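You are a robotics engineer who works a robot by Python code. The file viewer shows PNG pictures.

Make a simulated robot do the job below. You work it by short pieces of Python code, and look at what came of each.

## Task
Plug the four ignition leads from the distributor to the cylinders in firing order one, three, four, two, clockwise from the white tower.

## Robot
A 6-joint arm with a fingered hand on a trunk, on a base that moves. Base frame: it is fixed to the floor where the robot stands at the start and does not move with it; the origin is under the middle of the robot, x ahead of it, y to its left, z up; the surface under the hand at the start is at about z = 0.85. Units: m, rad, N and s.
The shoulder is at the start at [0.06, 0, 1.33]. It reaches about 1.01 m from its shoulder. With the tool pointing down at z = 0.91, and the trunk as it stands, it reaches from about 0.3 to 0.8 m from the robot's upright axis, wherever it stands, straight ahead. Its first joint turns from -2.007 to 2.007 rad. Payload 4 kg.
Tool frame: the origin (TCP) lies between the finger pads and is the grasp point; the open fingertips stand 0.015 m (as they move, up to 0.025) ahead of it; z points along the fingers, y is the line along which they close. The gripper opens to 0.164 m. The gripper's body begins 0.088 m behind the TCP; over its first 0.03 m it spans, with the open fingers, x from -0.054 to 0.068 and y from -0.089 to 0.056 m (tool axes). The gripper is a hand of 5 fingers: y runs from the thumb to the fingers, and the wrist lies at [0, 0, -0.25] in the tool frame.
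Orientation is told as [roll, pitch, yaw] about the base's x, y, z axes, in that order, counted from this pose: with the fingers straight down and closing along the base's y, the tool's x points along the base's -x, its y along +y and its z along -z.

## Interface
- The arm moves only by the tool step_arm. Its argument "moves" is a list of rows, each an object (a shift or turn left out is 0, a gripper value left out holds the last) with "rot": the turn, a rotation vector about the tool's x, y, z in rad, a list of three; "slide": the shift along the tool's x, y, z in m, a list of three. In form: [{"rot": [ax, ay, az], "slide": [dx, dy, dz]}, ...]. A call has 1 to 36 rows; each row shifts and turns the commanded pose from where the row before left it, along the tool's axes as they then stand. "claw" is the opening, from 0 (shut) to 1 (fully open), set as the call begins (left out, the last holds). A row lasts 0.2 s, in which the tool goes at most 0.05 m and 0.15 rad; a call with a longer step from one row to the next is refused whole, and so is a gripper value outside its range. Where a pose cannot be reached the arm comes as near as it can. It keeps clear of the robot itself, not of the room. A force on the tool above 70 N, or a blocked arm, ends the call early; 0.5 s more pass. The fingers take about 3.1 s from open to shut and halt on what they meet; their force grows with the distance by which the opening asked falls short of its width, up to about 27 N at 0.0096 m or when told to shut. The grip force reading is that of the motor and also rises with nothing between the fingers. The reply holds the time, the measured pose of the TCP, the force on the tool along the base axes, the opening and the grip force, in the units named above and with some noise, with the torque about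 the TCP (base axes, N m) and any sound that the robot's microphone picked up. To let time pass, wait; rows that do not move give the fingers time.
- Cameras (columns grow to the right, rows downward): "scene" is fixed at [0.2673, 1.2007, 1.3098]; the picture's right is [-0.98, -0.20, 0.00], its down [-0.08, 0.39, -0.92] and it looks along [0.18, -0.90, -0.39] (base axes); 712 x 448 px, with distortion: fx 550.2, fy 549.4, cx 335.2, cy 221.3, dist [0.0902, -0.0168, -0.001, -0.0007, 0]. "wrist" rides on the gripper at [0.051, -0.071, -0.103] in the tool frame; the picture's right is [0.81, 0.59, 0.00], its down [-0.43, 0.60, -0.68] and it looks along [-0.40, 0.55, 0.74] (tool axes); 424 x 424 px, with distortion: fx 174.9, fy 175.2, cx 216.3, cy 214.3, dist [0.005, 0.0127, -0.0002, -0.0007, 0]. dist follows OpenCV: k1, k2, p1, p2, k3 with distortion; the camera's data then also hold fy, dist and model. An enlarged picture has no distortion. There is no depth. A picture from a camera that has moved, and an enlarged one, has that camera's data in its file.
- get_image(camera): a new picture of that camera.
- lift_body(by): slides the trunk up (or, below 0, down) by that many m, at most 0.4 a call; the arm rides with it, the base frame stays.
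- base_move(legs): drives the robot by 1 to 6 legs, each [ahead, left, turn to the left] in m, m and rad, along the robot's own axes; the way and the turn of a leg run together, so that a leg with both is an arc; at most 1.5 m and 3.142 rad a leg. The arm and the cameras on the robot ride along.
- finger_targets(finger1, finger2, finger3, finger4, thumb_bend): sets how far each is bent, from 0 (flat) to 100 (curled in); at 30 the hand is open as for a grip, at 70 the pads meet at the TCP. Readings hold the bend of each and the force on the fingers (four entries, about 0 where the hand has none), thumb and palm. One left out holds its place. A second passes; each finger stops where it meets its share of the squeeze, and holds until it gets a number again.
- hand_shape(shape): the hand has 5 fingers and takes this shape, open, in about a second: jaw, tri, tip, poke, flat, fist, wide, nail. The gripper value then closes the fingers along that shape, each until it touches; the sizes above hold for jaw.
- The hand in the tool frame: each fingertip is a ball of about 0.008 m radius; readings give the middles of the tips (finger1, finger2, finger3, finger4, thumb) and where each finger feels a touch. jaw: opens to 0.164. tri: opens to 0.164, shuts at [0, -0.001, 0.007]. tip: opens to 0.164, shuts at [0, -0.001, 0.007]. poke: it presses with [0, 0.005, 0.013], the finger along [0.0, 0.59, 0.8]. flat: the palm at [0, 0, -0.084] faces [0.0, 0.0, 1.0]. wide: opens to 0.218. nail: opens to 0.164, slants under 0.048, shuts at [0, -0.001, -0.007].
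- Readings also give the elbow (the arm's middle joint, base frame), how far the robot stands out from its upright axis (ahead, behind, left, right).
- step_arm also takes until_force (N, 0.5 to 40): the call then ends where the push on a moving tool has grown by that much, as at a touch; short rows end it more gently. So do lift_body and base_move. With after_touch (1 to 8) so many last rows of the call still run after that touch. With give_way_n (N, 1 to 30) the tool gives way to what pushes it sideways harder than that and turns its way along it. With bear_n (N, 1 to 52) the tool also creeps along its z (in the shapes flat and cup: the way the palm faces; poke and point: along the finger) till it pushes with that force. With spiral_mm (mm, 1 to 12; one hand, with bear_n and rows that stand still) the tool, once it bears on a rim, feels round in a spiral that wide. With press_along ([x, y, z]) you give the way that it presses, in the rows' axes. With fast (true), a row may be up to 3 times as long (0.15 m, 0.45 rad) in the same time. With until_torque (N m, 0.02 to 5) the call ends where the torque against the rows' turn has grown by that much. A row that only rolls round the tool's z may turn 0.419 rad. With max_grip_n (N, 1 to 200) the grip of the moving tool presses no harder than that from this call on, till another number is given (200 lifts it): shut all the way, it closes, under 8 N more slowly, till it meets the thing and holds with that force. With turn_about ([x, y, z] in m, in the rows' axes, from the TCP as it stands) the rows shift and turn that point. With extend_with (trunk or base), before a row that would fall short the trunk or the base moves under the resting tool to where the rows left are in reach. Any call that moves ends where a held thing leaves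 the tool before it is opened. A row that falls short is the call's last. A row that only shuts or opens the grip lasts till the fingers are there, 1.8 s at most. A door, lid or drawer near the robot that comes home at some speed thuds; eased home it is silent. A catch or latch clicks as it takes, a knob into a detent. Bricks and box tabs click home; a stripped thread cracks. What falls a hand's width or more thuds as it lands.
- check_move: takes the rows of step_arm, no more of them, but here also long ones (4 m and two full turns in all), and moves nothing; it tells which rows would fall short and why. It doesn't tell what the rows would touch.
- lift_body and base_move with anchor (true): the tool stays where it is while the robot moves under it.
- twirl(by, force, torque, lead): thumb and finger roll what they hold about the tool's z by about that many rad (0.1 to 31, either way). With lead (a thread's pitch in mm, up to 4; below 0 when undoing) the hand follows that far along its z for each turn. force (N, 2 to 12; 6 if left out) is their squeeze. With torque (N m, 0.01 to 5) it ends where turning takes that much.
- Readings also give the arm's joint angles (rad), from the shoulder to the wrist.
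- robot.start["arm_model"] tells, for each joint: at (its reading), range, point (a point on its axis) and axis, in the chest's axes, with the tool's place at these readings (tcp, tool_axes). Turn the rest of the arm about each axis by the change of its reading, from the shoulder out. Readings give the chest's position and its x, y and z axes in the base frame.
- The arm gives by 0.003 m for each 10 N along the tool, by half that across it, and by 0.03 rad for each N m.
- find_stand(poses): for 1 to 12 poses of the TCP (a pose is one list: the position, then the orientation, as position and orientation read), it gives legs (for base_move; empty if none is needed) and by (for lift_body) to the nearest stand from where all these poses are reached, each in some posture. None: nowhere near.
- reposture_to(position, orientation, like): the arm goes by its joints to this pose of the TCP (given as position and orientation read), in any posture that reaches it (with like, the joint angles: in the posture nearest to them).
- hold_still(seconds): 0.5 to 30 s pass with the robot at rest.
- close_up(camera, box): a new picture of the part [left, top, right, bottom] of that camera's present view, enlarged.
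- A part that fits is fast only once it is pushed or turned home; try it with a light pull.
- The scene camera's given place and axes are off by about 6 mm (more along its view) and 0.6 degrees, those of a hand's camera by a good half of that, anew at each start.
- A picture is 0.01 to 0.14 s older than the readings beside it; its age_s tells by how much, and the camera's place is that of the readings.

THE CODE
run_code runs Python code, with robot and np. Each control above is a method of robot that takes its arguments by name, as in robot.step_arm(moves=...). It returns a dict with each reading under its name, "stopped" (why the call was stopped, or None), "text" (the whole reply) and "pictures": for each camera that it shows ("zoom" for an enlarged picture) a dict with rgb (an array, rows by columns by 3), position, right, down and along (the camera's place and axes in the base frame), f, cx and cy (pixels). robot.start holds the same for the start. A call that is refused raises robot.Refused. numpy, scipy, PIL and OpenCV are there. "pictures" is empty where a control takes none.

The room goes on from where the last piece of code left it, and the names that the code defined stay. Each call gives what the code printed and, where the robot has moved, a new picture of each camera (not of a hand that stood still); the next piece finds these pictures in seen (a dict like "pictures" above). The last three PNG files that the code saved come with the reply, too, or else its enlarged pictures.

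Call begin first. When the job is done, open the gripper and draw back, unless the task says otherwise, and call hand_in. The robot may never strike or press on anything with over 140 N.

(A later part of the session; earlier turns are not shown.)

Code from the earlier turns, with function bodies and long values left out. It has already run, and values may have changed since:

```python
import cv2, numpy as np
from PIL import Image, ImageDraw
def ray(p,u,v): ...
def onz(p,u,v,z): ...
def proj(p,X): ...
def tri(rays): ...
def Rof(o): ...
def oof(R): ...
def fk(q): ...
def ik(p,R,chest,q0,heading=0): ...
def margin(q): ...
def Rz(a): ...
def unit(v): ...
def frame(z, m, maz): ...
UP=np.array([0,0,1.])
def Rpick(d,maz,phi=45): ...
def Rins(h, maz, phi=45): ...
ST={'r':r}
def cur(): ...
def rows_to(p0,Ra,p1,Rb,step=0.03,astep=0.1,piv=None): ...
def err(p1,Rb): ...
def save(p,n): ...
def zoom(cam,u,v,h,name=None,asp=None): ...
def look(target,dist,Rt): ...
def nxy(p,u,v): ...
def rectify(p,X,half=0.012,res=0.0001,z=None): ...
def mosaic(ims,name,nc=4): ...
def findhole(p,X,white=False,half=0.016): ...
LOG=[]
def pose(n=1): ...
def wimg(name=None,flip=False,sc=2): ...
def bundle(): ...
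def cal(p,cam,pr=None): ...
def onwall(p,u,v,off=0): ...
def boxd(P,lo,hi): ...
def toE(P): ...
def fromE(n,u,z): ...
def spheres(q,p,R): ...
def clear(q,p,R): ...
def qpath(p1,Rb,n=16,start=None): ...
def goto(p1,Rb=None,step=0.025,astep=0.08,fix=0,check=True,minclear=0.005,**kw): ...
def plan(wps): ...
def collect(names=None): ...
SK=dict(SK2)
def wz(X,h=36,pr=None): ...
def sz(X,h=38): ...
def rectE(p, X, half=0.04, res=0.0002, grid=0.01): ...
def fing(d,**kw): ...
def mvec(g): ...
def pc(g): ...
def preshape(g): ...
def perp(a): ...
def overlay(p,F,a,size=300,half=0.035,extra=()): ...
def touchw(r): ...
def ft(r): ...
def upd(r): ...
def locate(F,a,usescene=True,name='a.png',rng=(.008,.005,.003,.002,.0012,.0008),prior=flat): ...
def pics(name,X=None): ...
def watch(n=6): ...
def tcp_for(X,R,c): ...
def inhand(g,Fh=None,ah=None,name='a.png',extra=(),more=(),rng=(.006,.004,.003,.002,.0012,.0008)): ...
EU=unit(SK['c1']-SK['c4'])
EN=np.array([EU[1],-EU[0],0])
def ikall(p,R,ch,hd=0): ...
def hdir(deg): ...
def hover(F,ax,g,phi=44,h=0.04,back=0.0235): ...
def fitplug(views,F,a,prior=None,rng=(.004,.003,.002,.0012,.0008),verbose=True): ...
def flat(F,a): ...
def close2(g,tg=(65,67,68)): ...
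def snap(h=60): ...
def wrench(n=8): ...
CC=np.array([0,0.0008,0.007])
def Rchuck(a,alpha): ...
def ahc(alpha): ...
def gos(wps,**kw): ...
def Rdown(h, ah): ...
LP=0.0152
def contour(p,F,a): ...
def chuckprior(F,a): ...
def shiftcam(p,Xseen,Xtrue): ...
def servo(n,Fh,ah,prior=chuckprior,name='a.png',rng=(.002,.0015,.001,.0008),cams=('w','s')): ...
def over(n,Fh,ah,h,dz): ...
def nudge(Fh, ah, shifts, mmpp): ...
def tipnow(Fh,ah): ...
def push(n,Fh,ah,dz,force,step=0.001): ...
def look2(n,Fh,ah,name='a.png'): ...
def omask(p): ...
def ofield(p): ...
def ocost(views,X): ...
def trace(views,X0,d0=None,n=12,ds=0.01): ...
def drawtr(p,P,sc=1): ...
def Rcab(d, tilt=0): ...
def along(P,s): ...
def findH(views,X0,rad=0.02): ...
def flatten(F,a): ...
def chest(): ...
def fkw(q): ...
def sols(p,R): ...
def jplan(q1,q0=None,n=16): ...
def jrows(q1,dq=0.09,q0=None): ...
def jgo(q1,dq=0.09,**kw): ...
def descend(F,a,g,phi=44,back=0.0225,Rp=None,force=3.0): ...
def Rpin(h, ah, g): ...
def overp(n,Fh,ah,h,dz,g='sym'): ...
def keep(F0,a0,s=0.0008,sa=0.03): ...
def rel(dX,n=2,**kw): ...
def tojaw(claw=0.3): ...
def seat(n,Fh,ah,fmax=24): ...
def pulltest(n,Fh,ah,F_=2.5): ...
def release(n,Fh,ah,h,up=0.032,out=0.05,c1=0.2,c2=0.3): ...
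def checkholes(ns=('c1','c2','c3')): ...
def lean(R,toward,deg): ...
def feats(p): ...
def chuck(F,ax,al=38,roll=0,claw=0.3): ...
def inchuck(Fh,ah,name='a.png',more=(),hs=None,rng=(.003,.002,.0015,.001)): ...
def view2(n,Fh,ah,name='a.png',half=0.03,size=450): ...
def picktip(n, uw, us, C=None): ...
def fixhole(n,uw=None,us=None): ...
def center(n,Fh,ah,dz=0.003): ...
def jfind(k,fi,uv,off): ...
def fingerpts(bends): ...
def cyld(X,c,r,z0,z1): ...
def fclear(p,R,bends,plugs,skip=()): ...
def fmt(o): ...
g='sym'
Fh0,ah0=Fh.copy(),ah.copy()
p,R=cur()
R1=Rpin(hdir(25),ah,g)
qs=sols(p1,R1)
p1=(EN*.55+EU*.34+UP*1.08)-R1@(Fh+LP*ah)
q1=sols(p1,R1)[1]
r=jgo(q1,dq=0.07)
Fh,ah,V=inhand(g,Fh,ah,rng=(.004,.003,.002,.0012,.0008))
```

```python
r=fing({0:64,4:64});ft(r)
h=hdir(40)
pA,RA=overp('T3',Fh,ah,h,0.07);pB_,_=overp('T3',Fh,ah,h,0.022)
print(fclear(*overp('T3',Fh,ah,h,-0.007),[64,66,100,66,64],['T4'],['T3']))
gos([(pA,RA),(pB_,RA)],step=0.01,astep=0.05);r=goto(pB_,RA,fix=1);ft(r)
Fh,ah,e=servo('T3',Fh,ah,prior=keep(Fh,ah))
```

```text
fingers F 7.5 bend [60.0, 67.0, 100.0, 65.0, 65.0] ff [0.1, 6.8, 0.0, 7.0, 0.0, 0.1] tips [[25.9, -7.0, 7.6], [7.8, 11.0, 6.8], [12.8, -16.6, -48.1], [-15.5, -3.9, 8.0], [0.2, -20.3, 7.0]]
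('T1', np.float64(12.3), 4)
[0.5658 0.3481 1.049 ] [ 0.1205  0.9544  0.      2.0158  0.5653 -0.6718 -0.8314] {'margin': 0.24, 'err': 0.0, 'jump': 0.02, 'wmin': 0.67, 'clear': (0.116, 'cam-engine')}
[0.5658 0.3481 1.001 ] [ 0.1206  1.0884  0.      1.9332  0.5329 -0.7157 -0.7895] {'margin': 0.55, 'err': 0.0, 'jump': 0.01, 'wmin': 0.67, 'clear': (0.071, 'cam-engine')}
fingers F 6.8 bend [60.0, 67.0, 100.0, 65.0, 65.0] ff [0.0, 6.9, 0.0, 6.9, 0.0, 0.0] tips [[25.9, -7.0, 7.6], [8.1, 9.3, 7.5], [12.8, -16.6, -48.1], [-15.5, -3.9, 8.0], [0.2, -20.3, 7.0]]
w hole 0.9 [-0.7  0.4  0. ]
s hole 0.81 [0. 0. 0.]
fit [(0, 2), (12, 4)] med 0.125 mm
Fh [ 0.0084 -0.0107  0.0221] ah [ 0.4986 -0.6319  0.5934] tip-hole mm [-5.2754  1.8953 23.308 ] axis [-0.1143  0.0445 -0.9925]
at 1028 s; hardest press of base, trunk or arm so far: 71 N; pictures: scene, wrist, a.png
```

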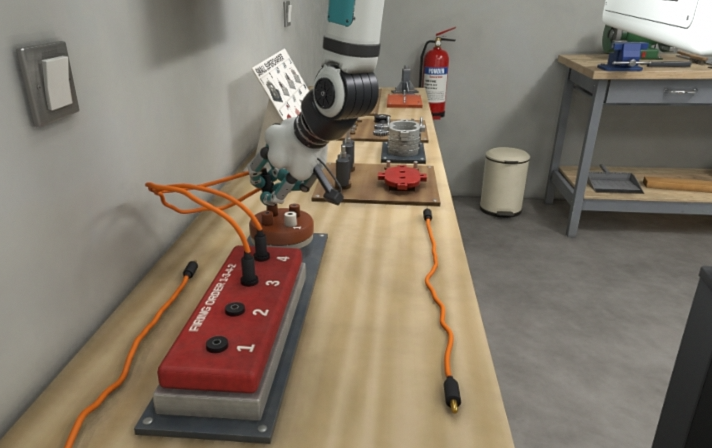

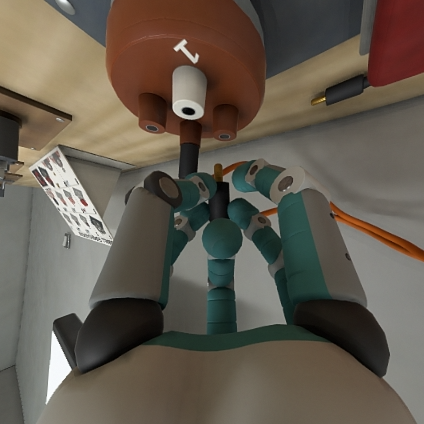

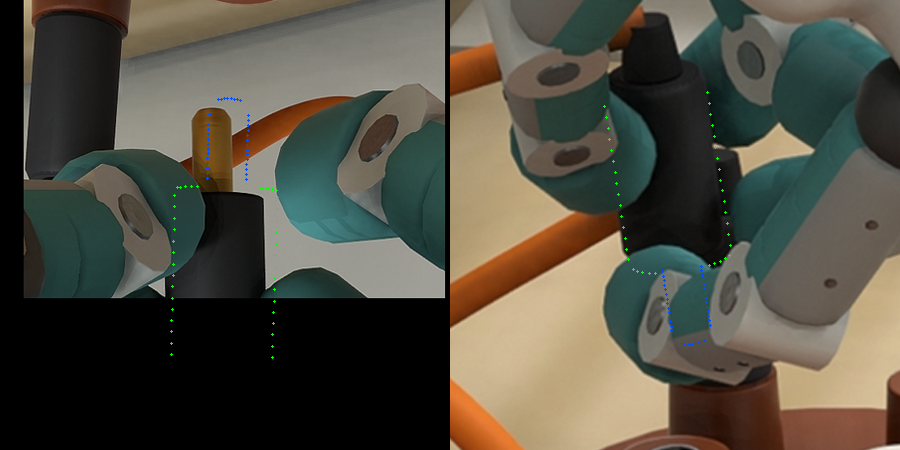

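```python
r=fing({0:46,4:62});r=upd(robot.hold_still(seconds=1));ft(r)
Fh,ah,V=inhand(g,Fh0-0.003*np.cross([0,0,1],mvec(g)),ah0,rng=(.004,.003,.002,.0012,.0008),extra=[SK['T3']])
```

```text
fingers F 7.4 bend [52.0, 66.0, 100.0, 66.0, 63.0] ff [0.1, 7.3, 0.1, 7.3, 0.0, 0.0] tips [[43.4, -13.8, 7.6], [8.4, 13.4, 7.9], [12.8, -16.6, -48.1], [-15.1, -2.3, 8.3], [-0.6, -24.6, 7.0]]
fit [(9, 5), (10, 2)] med 0.072 mm
Fh(m,n,z) [ 0.014  -0.0016  0.0178] tilt from z 48.9 skew -3.5 world axis [-0.0936 -0.0766 -0.9927] tip [0.5647 0.3436 0.9638]
at 1032 s; hardest press of base, trunk or arm so far: 71 N; pictures: scene, wrist, a.png
```

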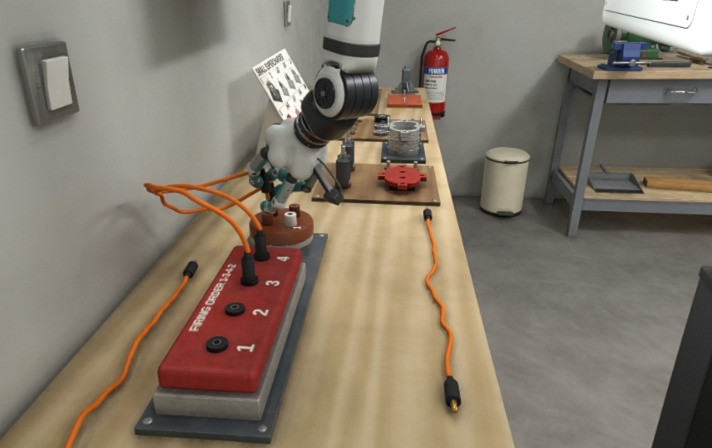

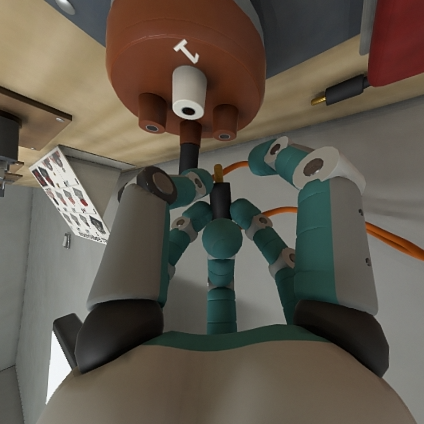

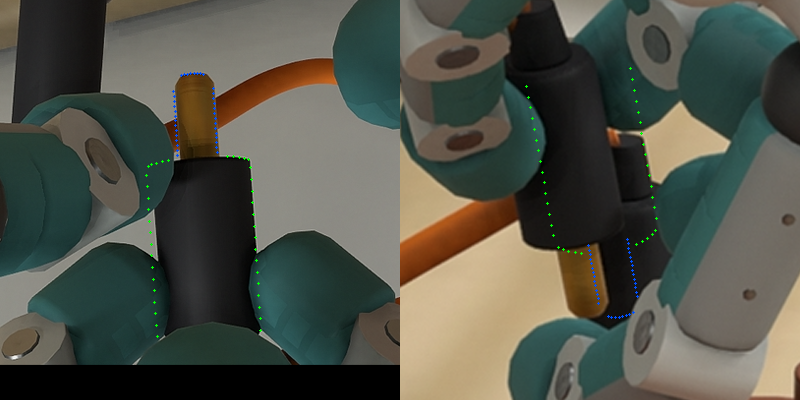

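```python
def oray(p,F,a,uv,size=400,half=0.035):
    c=proj(p,F-0.006*a)[0];sc=size/2/(half*p['f']/np.linalg.norm(F-p['position']))
    return ray(p,*((np.array(uv,float)-size/2)/sc+c))
def manual(V,Fh,ah,tips,backs,size=400,half=0.035,refine=(.0012,.0008),name='a.png',extra=()):
    # tips: pin centre 3.4 mm short of the end; backs: any point on the axis further back; pixel coordinates in the mosaic
    P,R=V[0][1];F=P+R@Fh;a=R@ah
    rt=[oray(v[0],F,a,(u[0]-size*i,u[1]),size,half) for i,(v,u) in enumerate(zip(V,tips))]
    rb=[oray(v[0],F,a,(u[0]-size*i,u[1]),size,half) for i,(v,u) in enumerate(zip(V,backs))]
    X,e=tri(rt);ns=[np.cross(t[1],b[1]) for t,b in zip(rt,rb)];a1=unit(np.cross(*ns));a1*=np.sign(a1@a)
    Fh1=R.T@(X-(LP-0.0034)*a1-P);ah1=R.T@a1;print('miss',np.round(np.array(e)*1000,2),'manual',Fh1,ah1,'axis',a1)
    if refine: Fh1,ah1=fitplug(V,Fh1,ah1,prior=keep(Fh1,ah1),rng=refine)
    print('Fh',Fh1,'ah',ah1,'axis',R@ah1)
    mosaic([overlay(v[0],P+R@Fh1,R@ah1,size,half,extra=extra) for v in V],name,2);return Fh1,ah1
Fh,ah=manual(V,Fh,ah,[(195,93),(585,300)],[(211,300),(537,30)])
m=mvec(g);n_=np.cross([0,0,1],m);print(Fh@m,Fh@n_,Fh[2],np.degrees(np.arctan2(ah@m,ah[2])),np.degrees(np.arcsin(ah@n_)));print((tipnow(Fh,ah)-SK['T3'])*1000)
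```

```text
miss [0.19 0.19] manual [ 0.0054 -0.0093  0.026 ] [ 0.3744 -0.6403  0.6708] axis [-0.0828 -0.0987 -0.9917]
fit [(16, 5), (13, 0)] med 0.081 mm
Fh [ 0.0047 -0.0088  0.0242] ah [ 0.3683 -0.6616  0.6531] axis [-0.1108 -0.1018 -0.9886]
0.009846634536929796 -0.0013374731593701994 0.024225554860810752 49.014713638181824 -5.215401966161817
[-2.6529 -3.949  24.707 ]
at 1032 s; hardest press of base, trunk or arm so far: 71 N; pictures: a.png
```

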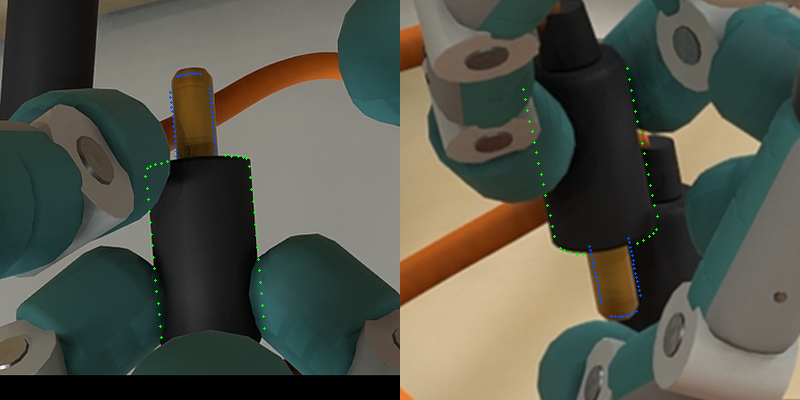

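```python
pA,RA=overp('T3',Fh,ah,h,0.02);r=goto(pA,RA,step=0.004,astep=0.03,check=False)
pB_,_=overp('T3',Fh,ah,h,0.006)
print(fclear(*overp('T3',Fh,ah,h,-0.007),[52,66,100,66,63],['T4'],['T3']))
r=goto(pB_,RA,step=0.004,fix=1,check=False);ft(r);print(r['ft_force'])
view2('T3',Fh,ah)
```

```text
('T1', np.float64(7.1), 4)
fingers F 7.4 bend [52.0, 66.0, 100.0, 66.0, 63.0] ff [0.1, 7.3, 0.0, 7.5, 0.0, 0.1] tips [[43.4, -13.8, 7.6], [8.4, 13.4, 7.9], [12.8, -16.6, -48.1], [-15.1, -2.3, 8.3], [-0.6, -24.6, 7.0]]
[-0.4, 0.6, 0.2]
w hole 0.56 [-1.9  1.4  0. ]
  mark [218. 132.]
  mark [222. 196.]
s hole 0.19 [-2.2 -1.3  0. ]
  mark [231. 309.]
  mark [226. 252.]
tip-hole [ 0.4 -0.5  4.6]
at 1037 s; hardest press of base, trunk or arm so far: 71 N; pictures: scene, wrist, a.png
```

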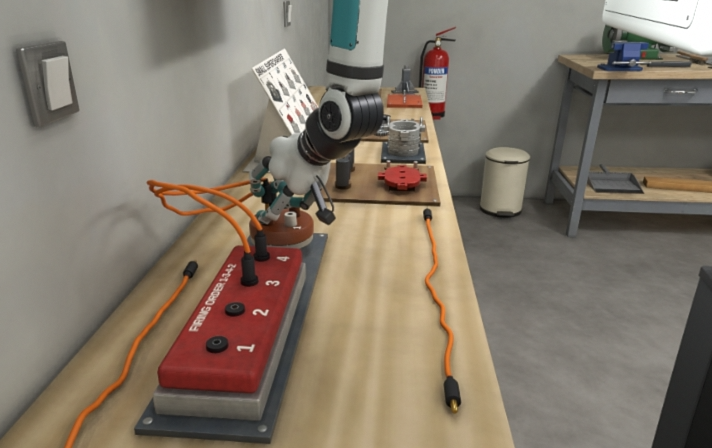

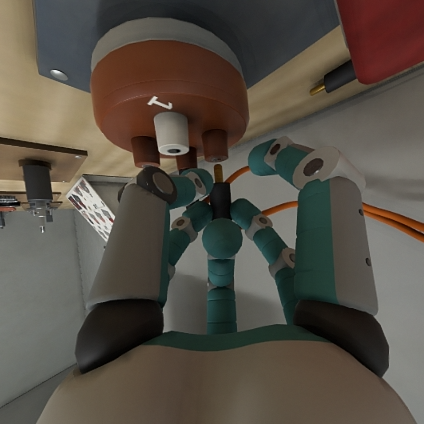

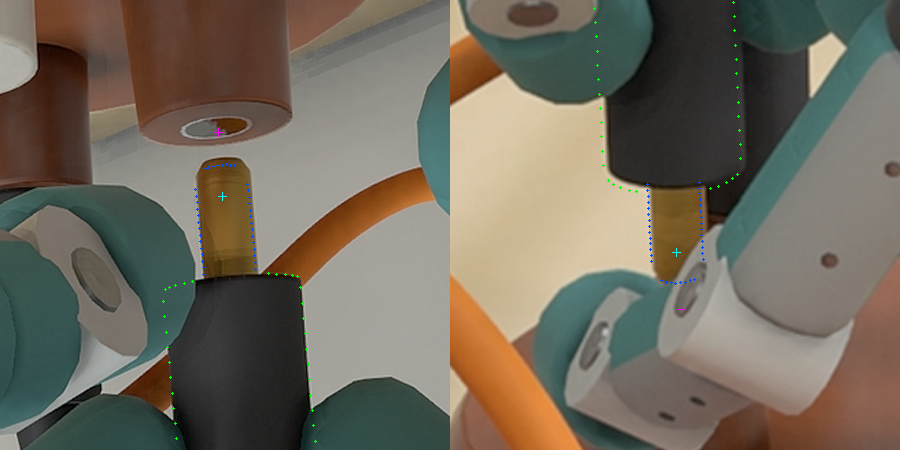

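```python
fixhole('T3',(216,128))
C=Fh-0.02*ah
Fh1,ah1=picktip('T3',(223,194),(450+229,250),C=C)
Fh,ah=Fh1,ah1
center('T3',Fh,ah,0.003)
r=push('T3',Fh,ah,-0.009,3)
view2('T3',Fh,ah)
```

```text
miss mm [0.01 0.01] Fh [ 0.0049 -0.0086  0.0233] ah [ 0.3875 -0.675   0.6278] alpha 51.1 tip-hole [-0.3  0.4  5.2] axis [-0.019   0.0294 -0.9994]
e [-0.3  0.5  2.3]
e [-0.7  0.8  0.4]
e [-1.3 -0.2 -0.5]
tip-hole mm [ 1.5  1.7 -4. ] F [-0.2, 0.31, 2.71] ff [0.1, 8.0, 0.0, 8.0, 0.0, 0.0]
w hole 0.23 [1.6 0.6 0. ]
  mark [205. 203.]
  mark [222. 196.]
s hole 0.12 [ 0.8 -0.2  0. ]
  mark [242. 242.]
  mark [227. 252.]
tip-hole [ 1.4  2.  -4.1]
at 1046 s; hardest press of base, trunk or arm so far: 71 N; pictures: scene, wrist, a.png
```

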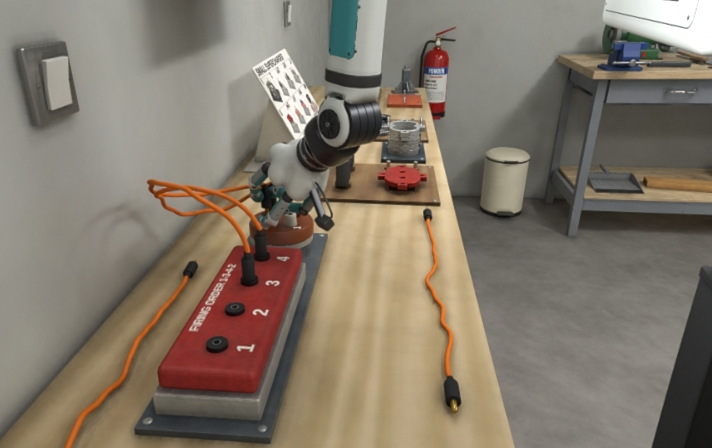

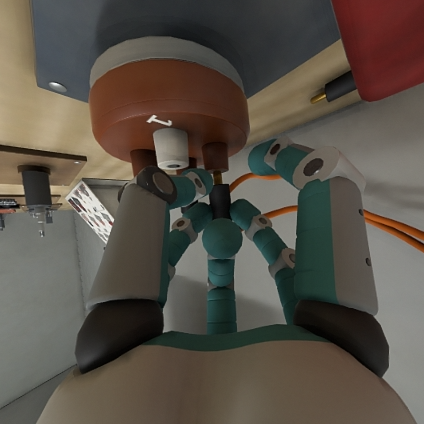

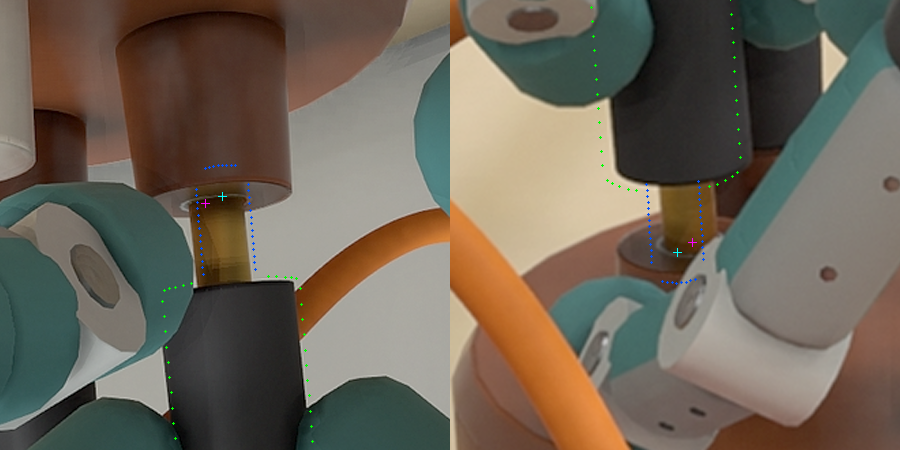

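```python
rel([-.0018,-.0016,0],2);r=upd(robot.hold_still(seconds=0.5));print(((tipnow(Fh,ah)-SK['T3'])*1000).round(1),r['mean force'])
r=push('T3',Fh,ah,-0.004,3)
view2('T3',Fh,ah)
```

```text
[-0.4 -1.9 -5. ] [0.41, 0.38, 3.7]
STOPPED: stopped in row 4: the force on the tool changed by as much as was asked; the commanded pos
tip-hole mm [-0.9 -1.9 -5.2] F [-0.43, -1.29, 3.32] ff [0.0, 5.8, 0.0, 6.0, 0.1, 0.0]
w hole 0.16 [-3.  2.  0.]
  mark [240. 206.]
  mark [222. 196.]
s hole 0.35 [0. 0. 0.]
  mark [215. 245.]
  mark [227. 252.]
tip-hole [-0.9 -1.9 -5.2]
at 1051 s; hardest press of base, trunk or arm so far: 71 N; pictures: scene, wrist, a.png
```

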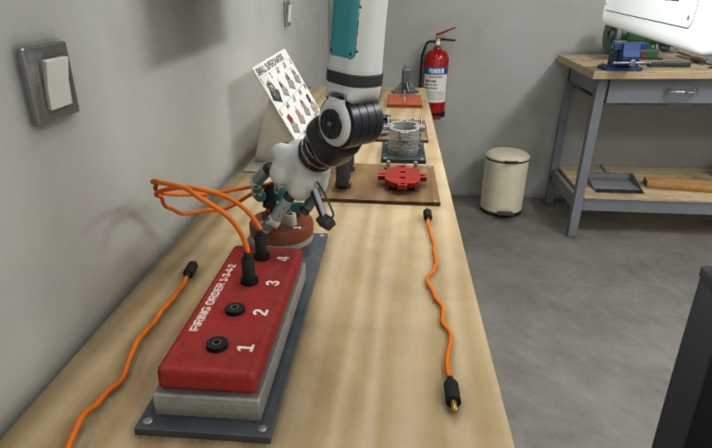

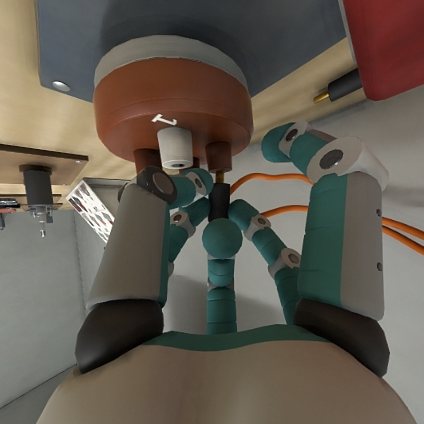

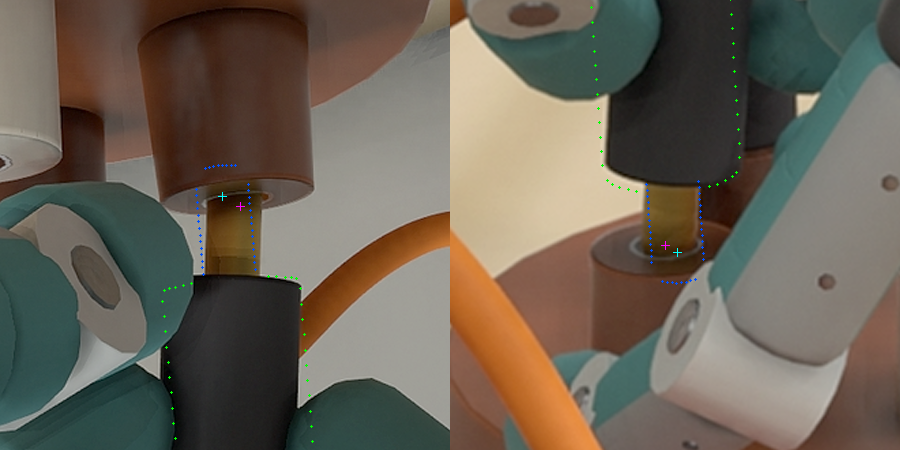

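```python
def st(n):
    r=upd(robot.hold_still(seconds=0.5));e=(tipnow(Fh,ah)-SK[n]);print((e*1000).round(1),r['mean force'],r['finger forces'],r['bend']);return e,np.array(r['mean force'])
rel([.0005,.0011,0],1);e,f=st('T3')
for i in range(4):
    if f[2]>5 or e[2]<-0.0085: break
    rel([-e[0]*0.3,-e[1]*0.3,-.001],1);e,f=st('T3')
view2('T3',Fh,ah)
```

```text
[ 0.7 -1.2 -4.7] [-1.08, -1.01, 4.41] [0.1, 5.7, 0.0, 6.8, 0.1, 0.0] [46.0, 67.0, 100.0, 66.0, 63.0]
[-1.1 -0.  -4.7] [-1.24, -0.88, 5.03] [0.0, 5.8, 0.0, 6.9, 0.0, 0.1] [46.0, 67.0, 100.0, 66.0, 63.0]
w hole 0.19 [ 0.9 -0.4  0. ]
  mark [229. 206.]
  mark [222. 196.]
s hole 0.38 [0. 0. 0.]
  mark [218. 242.]
  mark [227. 252.]
tip-hole [-1.1  0.1 -4.7]
at 1054 s; hardest press of base, trunk or arm so far: 71 N; pictures: scene, wrist, a.png
```

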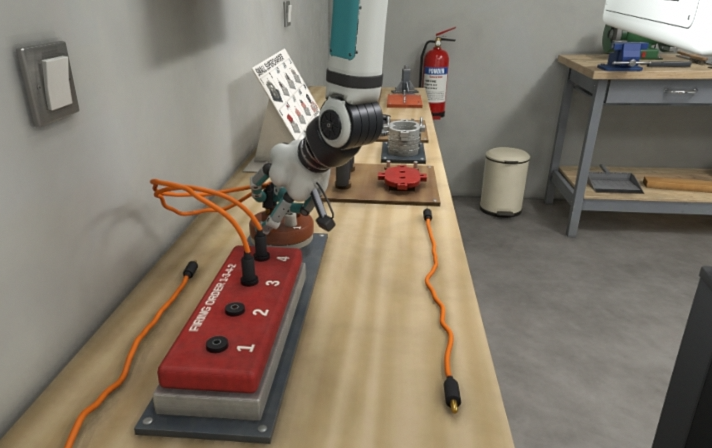

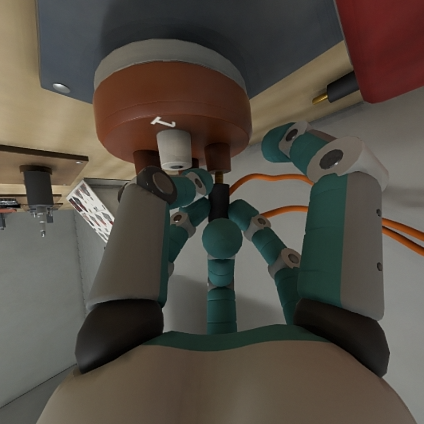

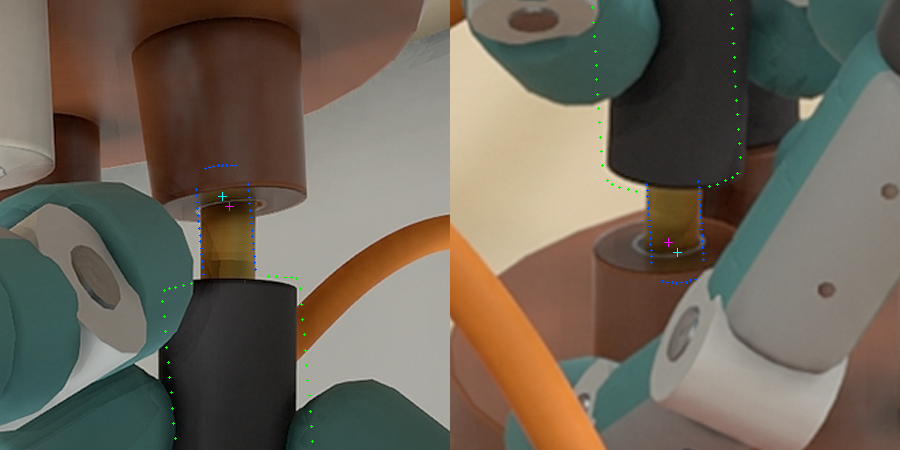

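```python
for k in range(6):
    an=k*np.pi/3*1.0+0.5;tgt=0.0009*np.array([np.cos(an),np.sin(an)])
    dz=-0.0004 if f[2]<5.5 else 0.0002
    rel([(tgt[0]-e[0])*0.6,(tgt[1]-e[1])*0.6,dz],1);e,f=st('T3')
view2('T3',Fh,ah)
```

```text
[-0.5 -0.2 -5.4] [-0.84, -1.08, 5.72] [0.0, 5.8, 0.0, 7.2, 0.1, 0.0] [46.0, 67.0, 100.0, 66.0, 63.0]
[-0.3  1.  -6.7] [-0.91, -1.66, 3.42] [0.0, 5.3, 0.0, 6.7, 0.1, 0.0] [46.0, 67.0, 100.0, 66.0, 63.0]
[-0.3  1.  -6.8] [-1.19, -1.19, 3.84] [0.1, 5.3, 0.0, 6.7, 0.1, 0.0] [46.0, 67.0, 100.0, 66.0, 63.0]
[-0.6  0.4 -7.9] [-0.27, -0.64, 4.02] [0.0, 5.9, 0.0, 6.4, 0.0, 0.0] [46.0, 67.0, 100.0, 66.0, 63.0]
[-0.8 -1.  -5.5] [-0.71, -0.46, 3.99] [0.0, 6.0, 0.1, 6.0, 0.0, 0.0] [46.0, 67.0, 100.0, 66.0, 63.0]
[-0.4 -1.4 -8.3] [-1.13, -0.91, 4.05] [0.0, 5.7, 0.0, 7.0, 0.0, 0.0] [46.0, 67.0, 100.0, 66.0, 63.0]
w hole 0.13 [ 1.1 -3.   0. ]
  mark [236. 232.]
  mark [222. 196.]
s hole 0.35 [0. 0. 0.]
  mark [219. 221.]
  mark [227. 252.]
tip-hole [-0.4 -1.4 -8.4]
at 1061 s; hardest press of base, trunk or arm so far: 71 N; pictures: scene, wrist, a.png
```

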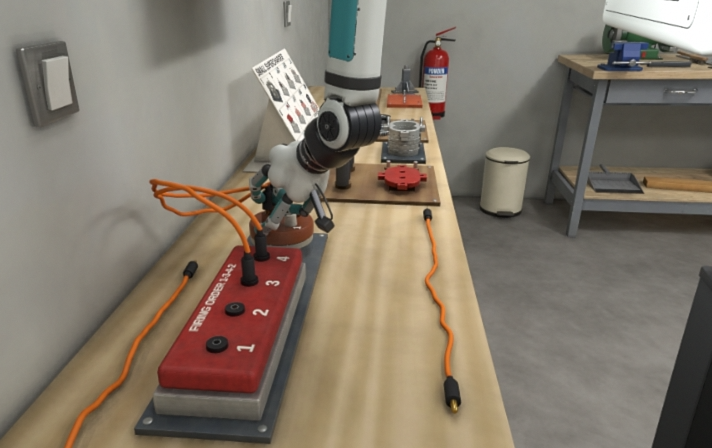

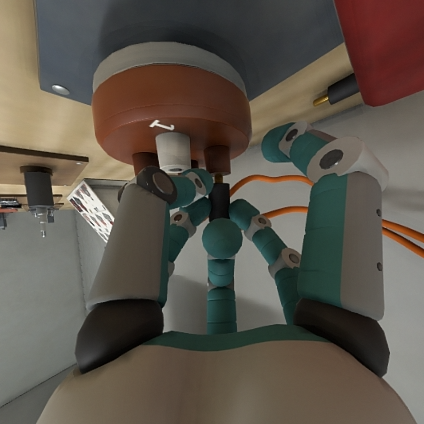

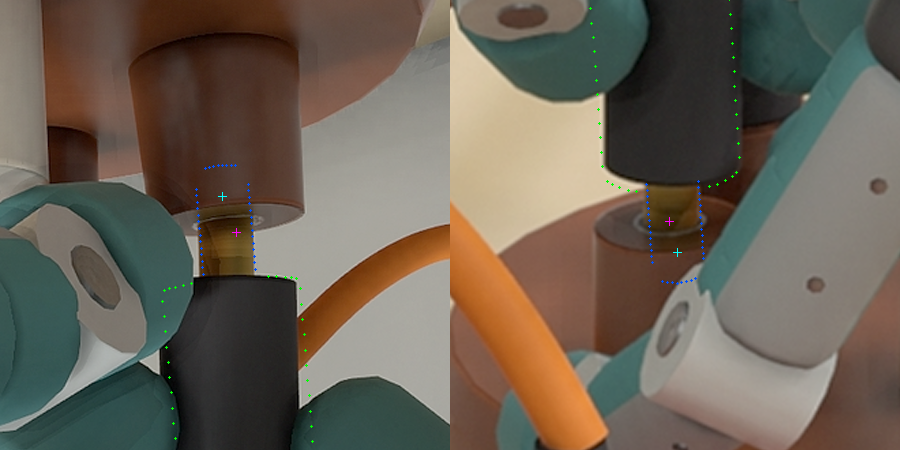

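```python
def wiggle(n,N=8,fmax=5.8,rad=0.0008,a0=0.5,dzs=-0.0006):
    e,f=st(n);k0=len(LOG)
    for k in range(N):
        an=k*np.pi/3+a0;tgt=rad*np.array([np.cos(an),np.sin(an)])
        dz=dzs if f[2]<fmax else 0.0001
        rel([(tgt[0]-e[0])*0.6+f[0]*0.0002,(tgt[1]-e[1])*0.6+f[1]*0.0002,dz],1);e,f=st(n)
        if any('snap' in t for t in LOG[k0:]): print('SNAP');return True
        if ST['r']['shape']=='fingers' and min(ST['r']['finger forces'][1],ST['r']['finger forces'][3])<3.5: print('pinch weak');break
    return False
wiggle('T3',8)
view2('T3',Fh,ah)
```

```text
[-0.4 -1.4 -8.4] [-1.39, -1.01, 4.08] [0.1, 5.7, 0.1, 7.1, 0.1, 0.0] [46.0, 67.0, 100.0, 66.0, 63.0]
[-0.1 -1.7 -8.4] [-1.46, -1.1, 4.54] [0.0, 5.8, 0.0, 7.0, 0.1, 0.1] [46.0, 67.0, 100.0, 66.0, 63.0]
[ 0.4  0.3 -7.4] [-0.8, -1.32, 3.74] [0.0, 5.6, 0.0, 7.0, 0.0, 0.0] [46.0, 67.0, 100.0, 66.0, 63.0]
[ -0.5   1.3 -10.2] [-0.61, -0.77, 4.67] [0.1, 5.9, 0.0, 7.1, 0.0, 0.0] [46.0, 66.0, 100.0, 66.0, 63.0]
[  0.1   0.8 -10.6] [-1.11, -0.22, 6.09] [0.1, 6.4, 0.1, 7.1, 0.0, 0.0] [46.0, 66.0, 100.0, 66.0, 63.0]
[ 0.3 -1.  -9.8] [-0.23, 0.86, 4.89] [0.0, 6.9, 0.0, 6.1, 0.1, 0.1] [46.0, 66.0, 100.0, 67.0, 63.0]
[  0.5  -0.6 -10.2] [-1.1, -0.31, 5.97] [0.0, 6.5, 0.0, 7.2, 0.1, 0.0] [46.0, 66.0, 100.0, 66.0, 63.0]
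[ 0.3 -0.4 -9.4] [-0.48, -0.58, 4.66] [0.0, 6.4, 0.0, 6.7, 0.0, 0.0] [46.0, 66.0, 100.0, 66.0, 63.0]
[ 0.1 -0.2 -9.8] [-0.37, -0.5, 5.71] [0.1, 6.5, 0.0, 6.9, 0.0, 0.0] [46.0, 66.0, 100.0, 66.0, 63.0]
w hole 0.28 [ 1.  -0.5  0. ]
  mark [229. 244.]
  mark [222. 196.]
s hole 0.39 [ 0.  -0.1  0. ]
  mark [224. 208.]
  mark [227. 252.]
tip-hole [-0.  -0.2 -9.8]
at 1071 s; hardest press of base, trunk or arm so far: 71 N; pictures: scene, wrist, a.png
```

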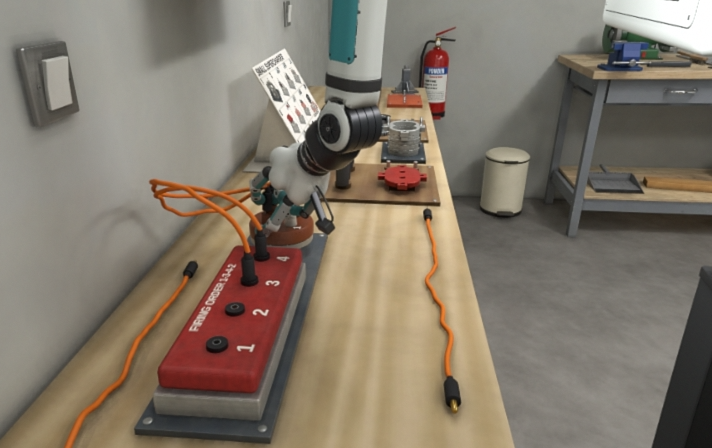

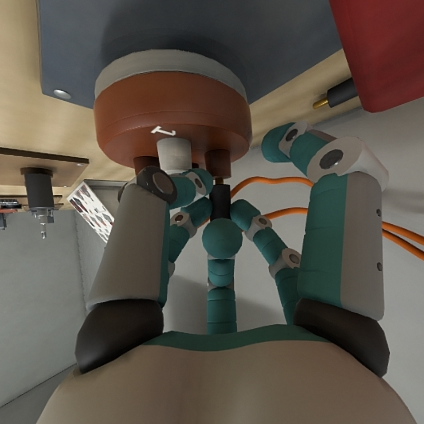

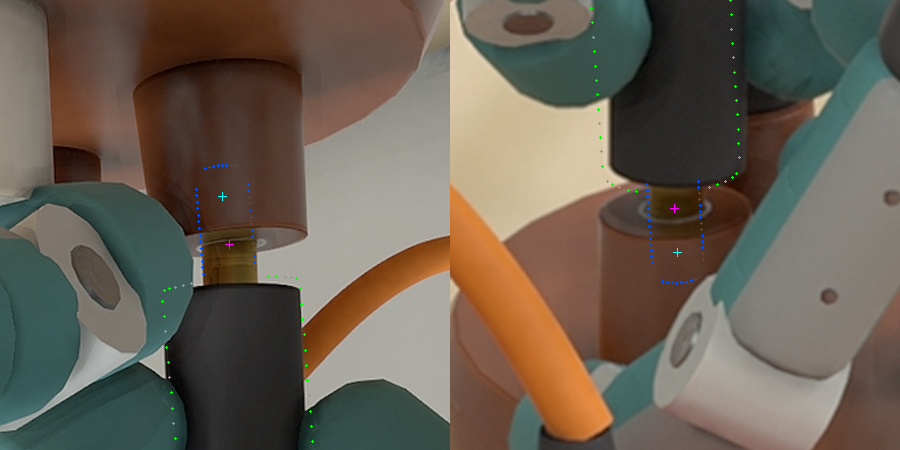

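```python
r=fing({1:69,3:69});ft(r);e,f=st('T3')
r=fing({1:70,3:70});ft(r);e,f=st('T3')
ok=wiggle('T3',8,fmax=13,rad=0.0004,dzs=-0.001)
view2('T3',Fh,ah)
```

```text
fingers F 6.6 bend [46.0, 64.0, 100.0, 67.0, 63.0] ff [0.0, 5.3, 0.1, 7.6, 0.0, 0.0] tips [[54.6, -18.0, 6.3], [13.1, 11.1, 11.0], [12.8, -16.6, -48.1], [-11.2, -2.9, 8.3], [-0.6, -24.6, 7.0]]
[ -0.9   0.5 -11. ] [-1.47, -1.64, 4.15] [0.1, 5.3, 0.0, 7.5, 0.1, 0.1] [46.0, 64.0, 100.0, 67.0, 63.0]
fingers F 7.5 bend [46.0, 64.0, 100.0, 67.0, 63.0] ff [0.1, 6.4, 0.0, 8.2, 0.0, 0.0] tips [[54.6, -18.0, 6.3], [10.6, 12.4, 11.0], [12.8, -16.6, -48.1], [-11.8, -3.7, 9.3], [-0.6, -24.6, 7.0]]
[ -0.9   0.8 -11.1] [-1.25, -0.73, 3.79] [0.0, 6.5, 0.0, 8.2, 0.1, 0.0] [46.0, 64.0, 100.0, 67.0, 63.0]
[ -0.9   0.8 -11.1] [-1.51, -0.65, 3.83] [0.0, 6.5, 0.0, 8.2, 0.0, 0.1] [46.0, 64.0, 100.0, 67.0, 63.0]
[ -0.7   0.9 -11.4] [-2.3, -0.73, 5.67] [0.0, 6.4, 0.0, 8.7, 0.0, 0.0] [46.0, 64.0, 100.0, 67.0, 63.0]
[  0.8   0.8 -11.3] [-3.3, -0.75, 7.09] [0.0, 6.7, 0.1, 9.5, 0.1, 0.0] [46.0, 64.0, 100.0, 67.0, 63.0]
[ -0.6   0.7 -11.9] [-1.37, 0.31, 7.41] [0.0, 7.1, 0.0, 8.3, 0.5, 0.0] [46.0, 64.0, 100.0, 67.0, 63.0]
[ -0.6   0.6 -12. ] [-1.74, 0.04, 7.73] [0.0, 7.1, 0.1, 8.3, 0.6, 0.1] [46.0, 64.0, 100.0, 67.0, 63.0]
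[ -1.   -0.4 -12.4] [-1.84, 1.51, 9.76] [0.1, 7.3, 0.0, 8.3, 2.4, 0.0] [46.0, 64.0, 100.0, 67.0, 61.0]
[ -0.4  -2.  -13.2] [-3.45, 1.26, 11.57] [0.0, 7.5, 0.0, 9.7, 0.8, 0.0] [46.0, 64.0, 100.0, 67.0, 65.0]
[ -0.4  -1.  -13.8] [-2.44, -0.58, 11.91] [0.0, 6.9, 0.1, 10.0, 4.2, 0.1] [46.0, 63.0, 100.0, 67.0, 63.0]
[ -0.2  -0.9 -14.4] [-2.44, -1.09, 14.15] [0.0, 6.7, 0.1, 10.9, 3.7, 0.0] [46.0, 64.0, 100.0, 67.0, 61.0]
w hole 0.34 [-2.2  1.6  0. ]
  mark [234. 277.]
  mark [222. 196.]
s hole 0.51 [0. 0. 0.]
  mark [221. 179.]
  mark [227. 252.]
tip-hole [  0.   -0.6 -14.1]
at 1084 s; hardest press of base, trunk or arm so far: 71 N; pictures: scene, wrist, a.png
```

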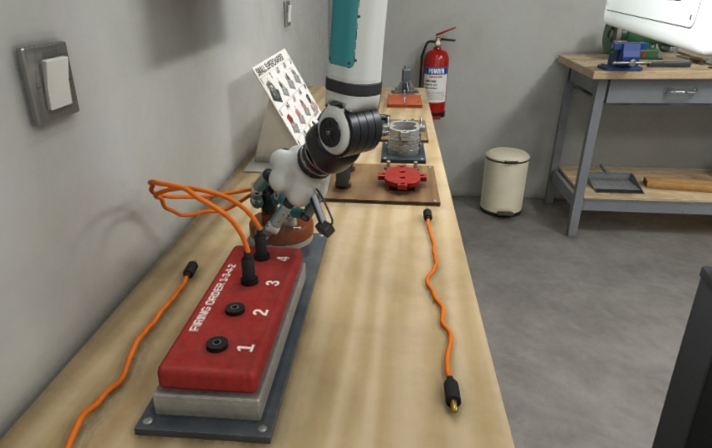

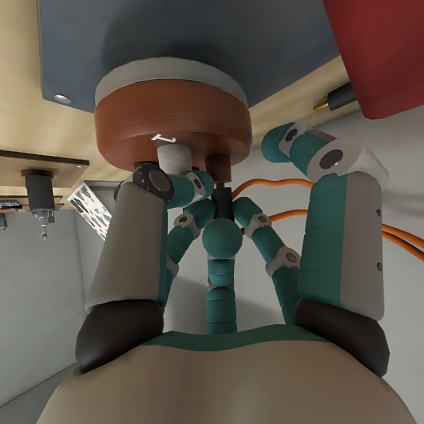

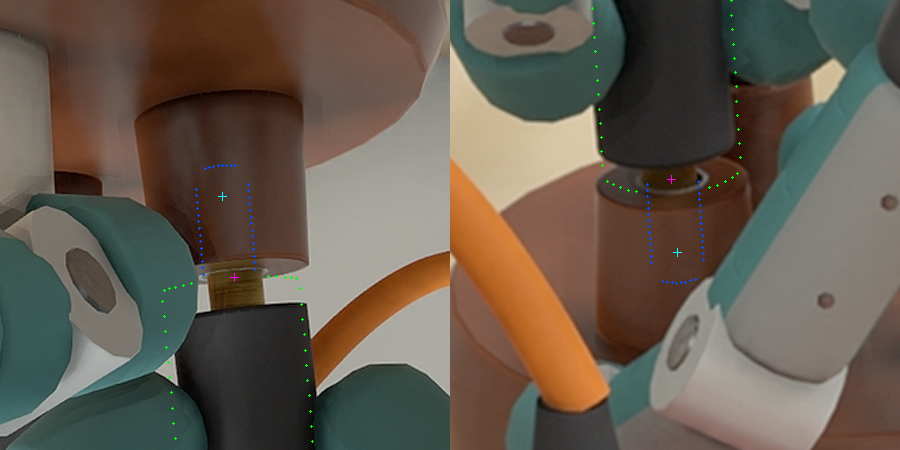

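```python
rel([0,0,.002],1);e,f=st('T3')
rel([0,0,.0015],1);e,f=st('T3')
r=fing({1:61,3:62});ft(r);e,f=st('T3')
p,R=cur()
print(fclear(p,R,[46,61,100,62,63],['T4'],['T3']))
r=goto(p+[0,0,.012],R,step=0.003,check=False,until_force=5)
p,R=cur();r=goto(p+[0,0,.02]+h*0.03,R,step=0.005,check=False,until_force=5);ft(r)
p,R=cur();r=goto(p+[0,0,.04]+h*0.03,R,step=0.008,until_force=5)
pr=pose(2);a_=wz(SK['T3']+[0,0,.015],50,pr);b_=sz(SK['T3']+[0,0,.02],40)
Image.fromarray(np.hstack([a_['rgb'],b_['rgb'][:424,120:-120]])).save('a.png')
```

```text
[ -0.2   0.3 -13.5] [-1.9, -0.75, 11.51] [0.1, 5.7, 0.0, 10.6, 5.3, 0.0] [46.0, 64.0, 100.0, 67.0, 61.0]
[ -0.4   0.7 -13.1] [-0.08, -2.23, 8.97] [0.0, 5.6, 0.0, 9.1, 4.8, 0.0] [46.0, 64.0, 100.0, 67.0, 61.0]
fingers F 4.0 bend [46.0, 61.0, 100.0, 62.0, 60.0] ff [0.0, 0.0, 0.0, 0.1, 7.4, 0.0] tips [[54.6, -18.0, 6.3], [14.3, 18.6, 10.1], [12.8, -16.6, -48.1], [-21.4, -7.3, 8.2], [-0.7, -25.4, 3.2]]
[ -1.2   2.3 -15.1] [1.2, 3.27, 5.4] [0.0, 0.0, 0.1, 0.0, 4.1, 0.1] [46.0, 61.0, 100.0, 62.0, 65.0]
('T1', np.float64(-0.4), 4)
fingers F 0.1 bend [46.0, 61.0, 100.0, 62.0, 63.0] ff [0.1, 0.0, 0.0, 0.0, 0.1, 0.1] tips [[54.6, -18.0, 6.3], [14.6, 21.4, 7.0], [12.8, -16.6, -48.1], [-23.4, -8.2, 6.9], [0.3, -24.3, 7.2]]
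at 1094 s; hardest press of base, trunk or arm so far: 71 N; pictures: scene, wrist, a.png
```

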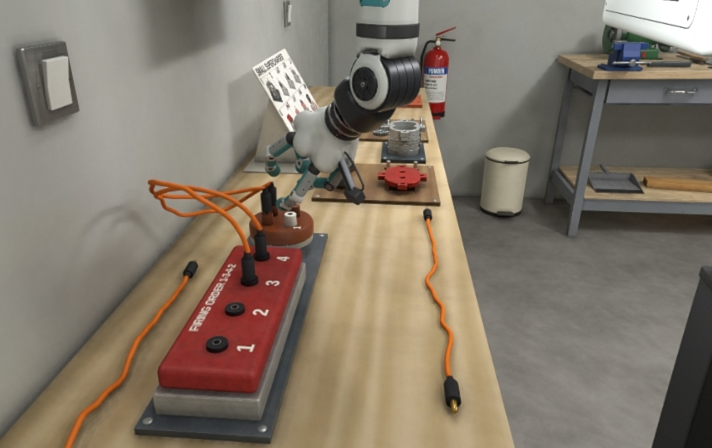

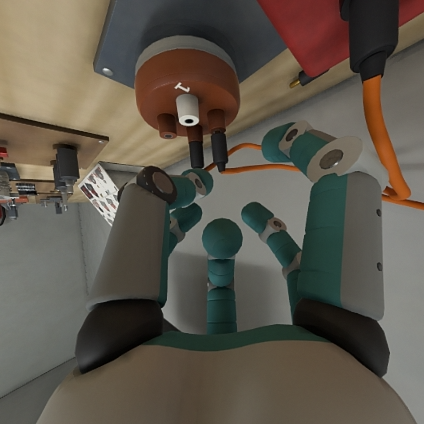

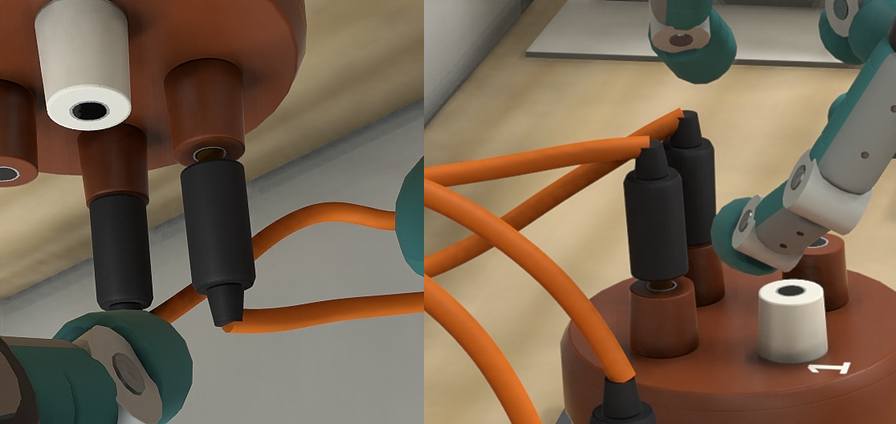

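```python
Wb=cal(wimg(),'wrist',pr);zs2=cal(zoom('scene',230,205,55),'scene')
P3=trace([a_,b_],SK['T3']+[0,0,.047],None,n=5,ds=0.008);P4=trace([a_,b_],SK['T4']+[0,0,.0425],None,n=6,ds=0.008)
def azh(v): return np.degrees(np.arctan2(v@EU,-v@EN))
for P in (P3,P4): print(toE(P),azh(P[-1]-P[0]))
Image.fromarray(np.hstack([drawtr(a_,np.r_[P3,P4]),drawtr(b_,np.r_[P3,P4])[:424,120:-120]])).save('a.png')
def fcable(p,R,bends,P):
    FP=fingerpts(bends);X=p+FP[:,:3]@R.T;D=np.linalg.norm(X[:,None]-P[None],axis=2)-FP[:,3:4]-.0033;k=D.min(1).argmin();return '%5.1f/%d'%(D.min()*1000,FP[k,4])
for al in (10,18,26):
    a_2=ahc(al);F_=CC+0.019*a_2;print(al)
    for dg in (6,12,18,24,30,72,80,90):
        p,R=over('T3',F_,a_2,hdir(dg),-0.0105);p2,_=over('T3',F_,a_2,hdir(dg),-0.0155)
        print('  ',dg,[fmt(fclear(p,R,[b]*5,['T4'],['T3'])) for b in (59,66)],fmt(fclear(p2,R,[67]*5,['T4'],['T3'])),'cable',[fcable(p+[0,0,dz],R,[59]*5,P3) for dz in (.022,0)],fcable(p,R,[66]*5,P3),'C',fcable(p,R,[59]*5,P4))
```

```text
[[0.6039 0.287  0.9856]
 [0.6118 0.2882 0.9851]
 [0.6196 0.2887 0.9836]
 [0.6273 0.2875 0.9819]
 [0.635  0.2863 0.9801]
 [0.6428 0.285  0.9783]] -177.06194729065592
[[0.6039 0.2461 0.9811]
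 [0.6105 0.2493 0.978 ]
 [0.6169 0.2519 0.974 ]
 [0.6237 0.2506 0.9699]
 [0.63   0.2464 0.9674]
 [0.6358 0.2413 0.9655]
 [0.6404 0.2351 0.9632]] -163.25685380837834
10
   6 ['T4  0.6/3', 'T4  1.9/3'] T4  1.3/3 cable ['  5.1/1', '  8.4/1']   2.4/1 C   1.6/2
   12 ['T4  4.4/3', 'T4  5.2/3'] T4  4.9/3 cable ['  2.9/1', '  5.3/1']   0.1/1 C  -1.5/2
   18 ['T4  5.3/2', 'T4  6.2/2'] T4  4.6/2 cable ['  0.9/1', '  2.2/1']  -2.2/1 C  -3.8/2
   24 ['T4  1.8/2', 'T4  3.6/2'] T4  2.0/2 cable [' -0.8/1', ' -0.7/1']  -4.4/1 C  -7.2/2
   30 ['T4 -1.6/2', 'T4  0.6/2'] T4 -0.1/2 cable [' -1.9/1', ' -4.6/1']  -6.5/1 C -10.0/2
   72 ['T4 -2.5/2', 'T4  1.9/2'] T4  1.0/2 cable ['  6.7/0', '  7.5/1']   2.4/1 C   2.1/2
   80 ['T4  2.0/2', 'T4  5.5/2'] T4  4.2/2 cable ['  3.5/0', ' 11.7/1']   5.6/1 C   3.1/1
   90 ['T4  7.7/1', 'T4  9.4/1'] T4  8.6/1 cable [' -0.3/0', '  6.3/0']   1.9/0 C  -2.1/1
18
   6 ['T4  0.9/3', 'T4  2.8/3'] T4  2.9/3 cable ['  6.6/1', '  7.1/1']   1.4/1 C   2.8/2
   12 ['T4  4.4/3', 'T4  6.3/3'] T4  6.5/3 cable ['  4.7/1', '  4.8/1']  -0.0/1 C  -0.1/2
   18 ['T4  5.1/2', 'T4  5.6/2'] T4  4.9/2 cable ['  2.9/1', '  1.7/1']  -2.3/1 C  -3.2/2
   24 ['T4  2.0/2', 'T4  2.9/2'] T4  2.8/2 cable ['  1.4/1', ' -1.5/1']  -4.7/1 C  -5.6/2
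   30 ['T4 -1.4/2', 'T4  0.5/2'] T4  0.6/2 cable ['  0.4/1', ' -4.6/1']  -7.1/1 C  -6.4/2
   72 ['T4 -0.4/2', 'T4  5.0/2'] T4  4.5/2 cable ['  6.4/0', '  5.0/1']  -0.2/1 C   3.8/2
   80 ['T4  3.5/2', 'T4  8.2/2'] T4  7.3/2 cable ['  3.2/0', '  9.3/1']   3.0/1 C   5.5/1
   90 ['T4  8.7/1', 'T4 11.6/1'] T4 11.0/1 cable [' -0.6/0', '  8.2/0']   4.1/0 C   1.1/1
26
   6 ['T4  0.8/3', 'T4  3.9/3'] T4  4.3/3 cable ['  7.9/1', '  5.9/1']   0.5/1 C   3.2/2
   12 ['T1  3.5/4', 'T4  7.2/3'] T4  6.8/2 cable ['  6.8/1', '  3.6/1']  -1.0/1 C   0.4/2
   18 ['T1  4.5/4', 'T4  5.1/2'] T4  4.8/2 cable ['  5.2/1', '  1.4/1']  -2.5/1 C  -1.9/2
   24 ['T4  1.4/2', 'T4  3.2/2'] T4  3.1/2 cable ['  3.9/1', ' -1.1/1']  -3.8/1 C  -3.2/2
   30 ['T4 -1.7/2', 'T4  1.8/2'] T4  1.9/2 cable ['  2.9/1', ' -4.3/1']  -5.7/1 C  -3.8/2
   72 ['T4  1.7/2', 'T4  8.6/2'] T4  7.8/2 cable ['  6.1/0', '  2.9/1']  -2.6/1 C   6.1/2
   80 ['T4  5.1/2', 'T4 10.7/2'] T4 10.3/2 cable ['  2.9/0', '  7.1/1']   0.5/1 C   7.6/1
   90 ['T4  9.7/1', 'T4 13.5/1'] T4 13.4/1 cable [' -1.0/0', '  9.9/0']   4.1/1 C   3.1/1
at 1094 s; hardest press of base, trunk or arm so far: 71 N; pictures: a.png
```

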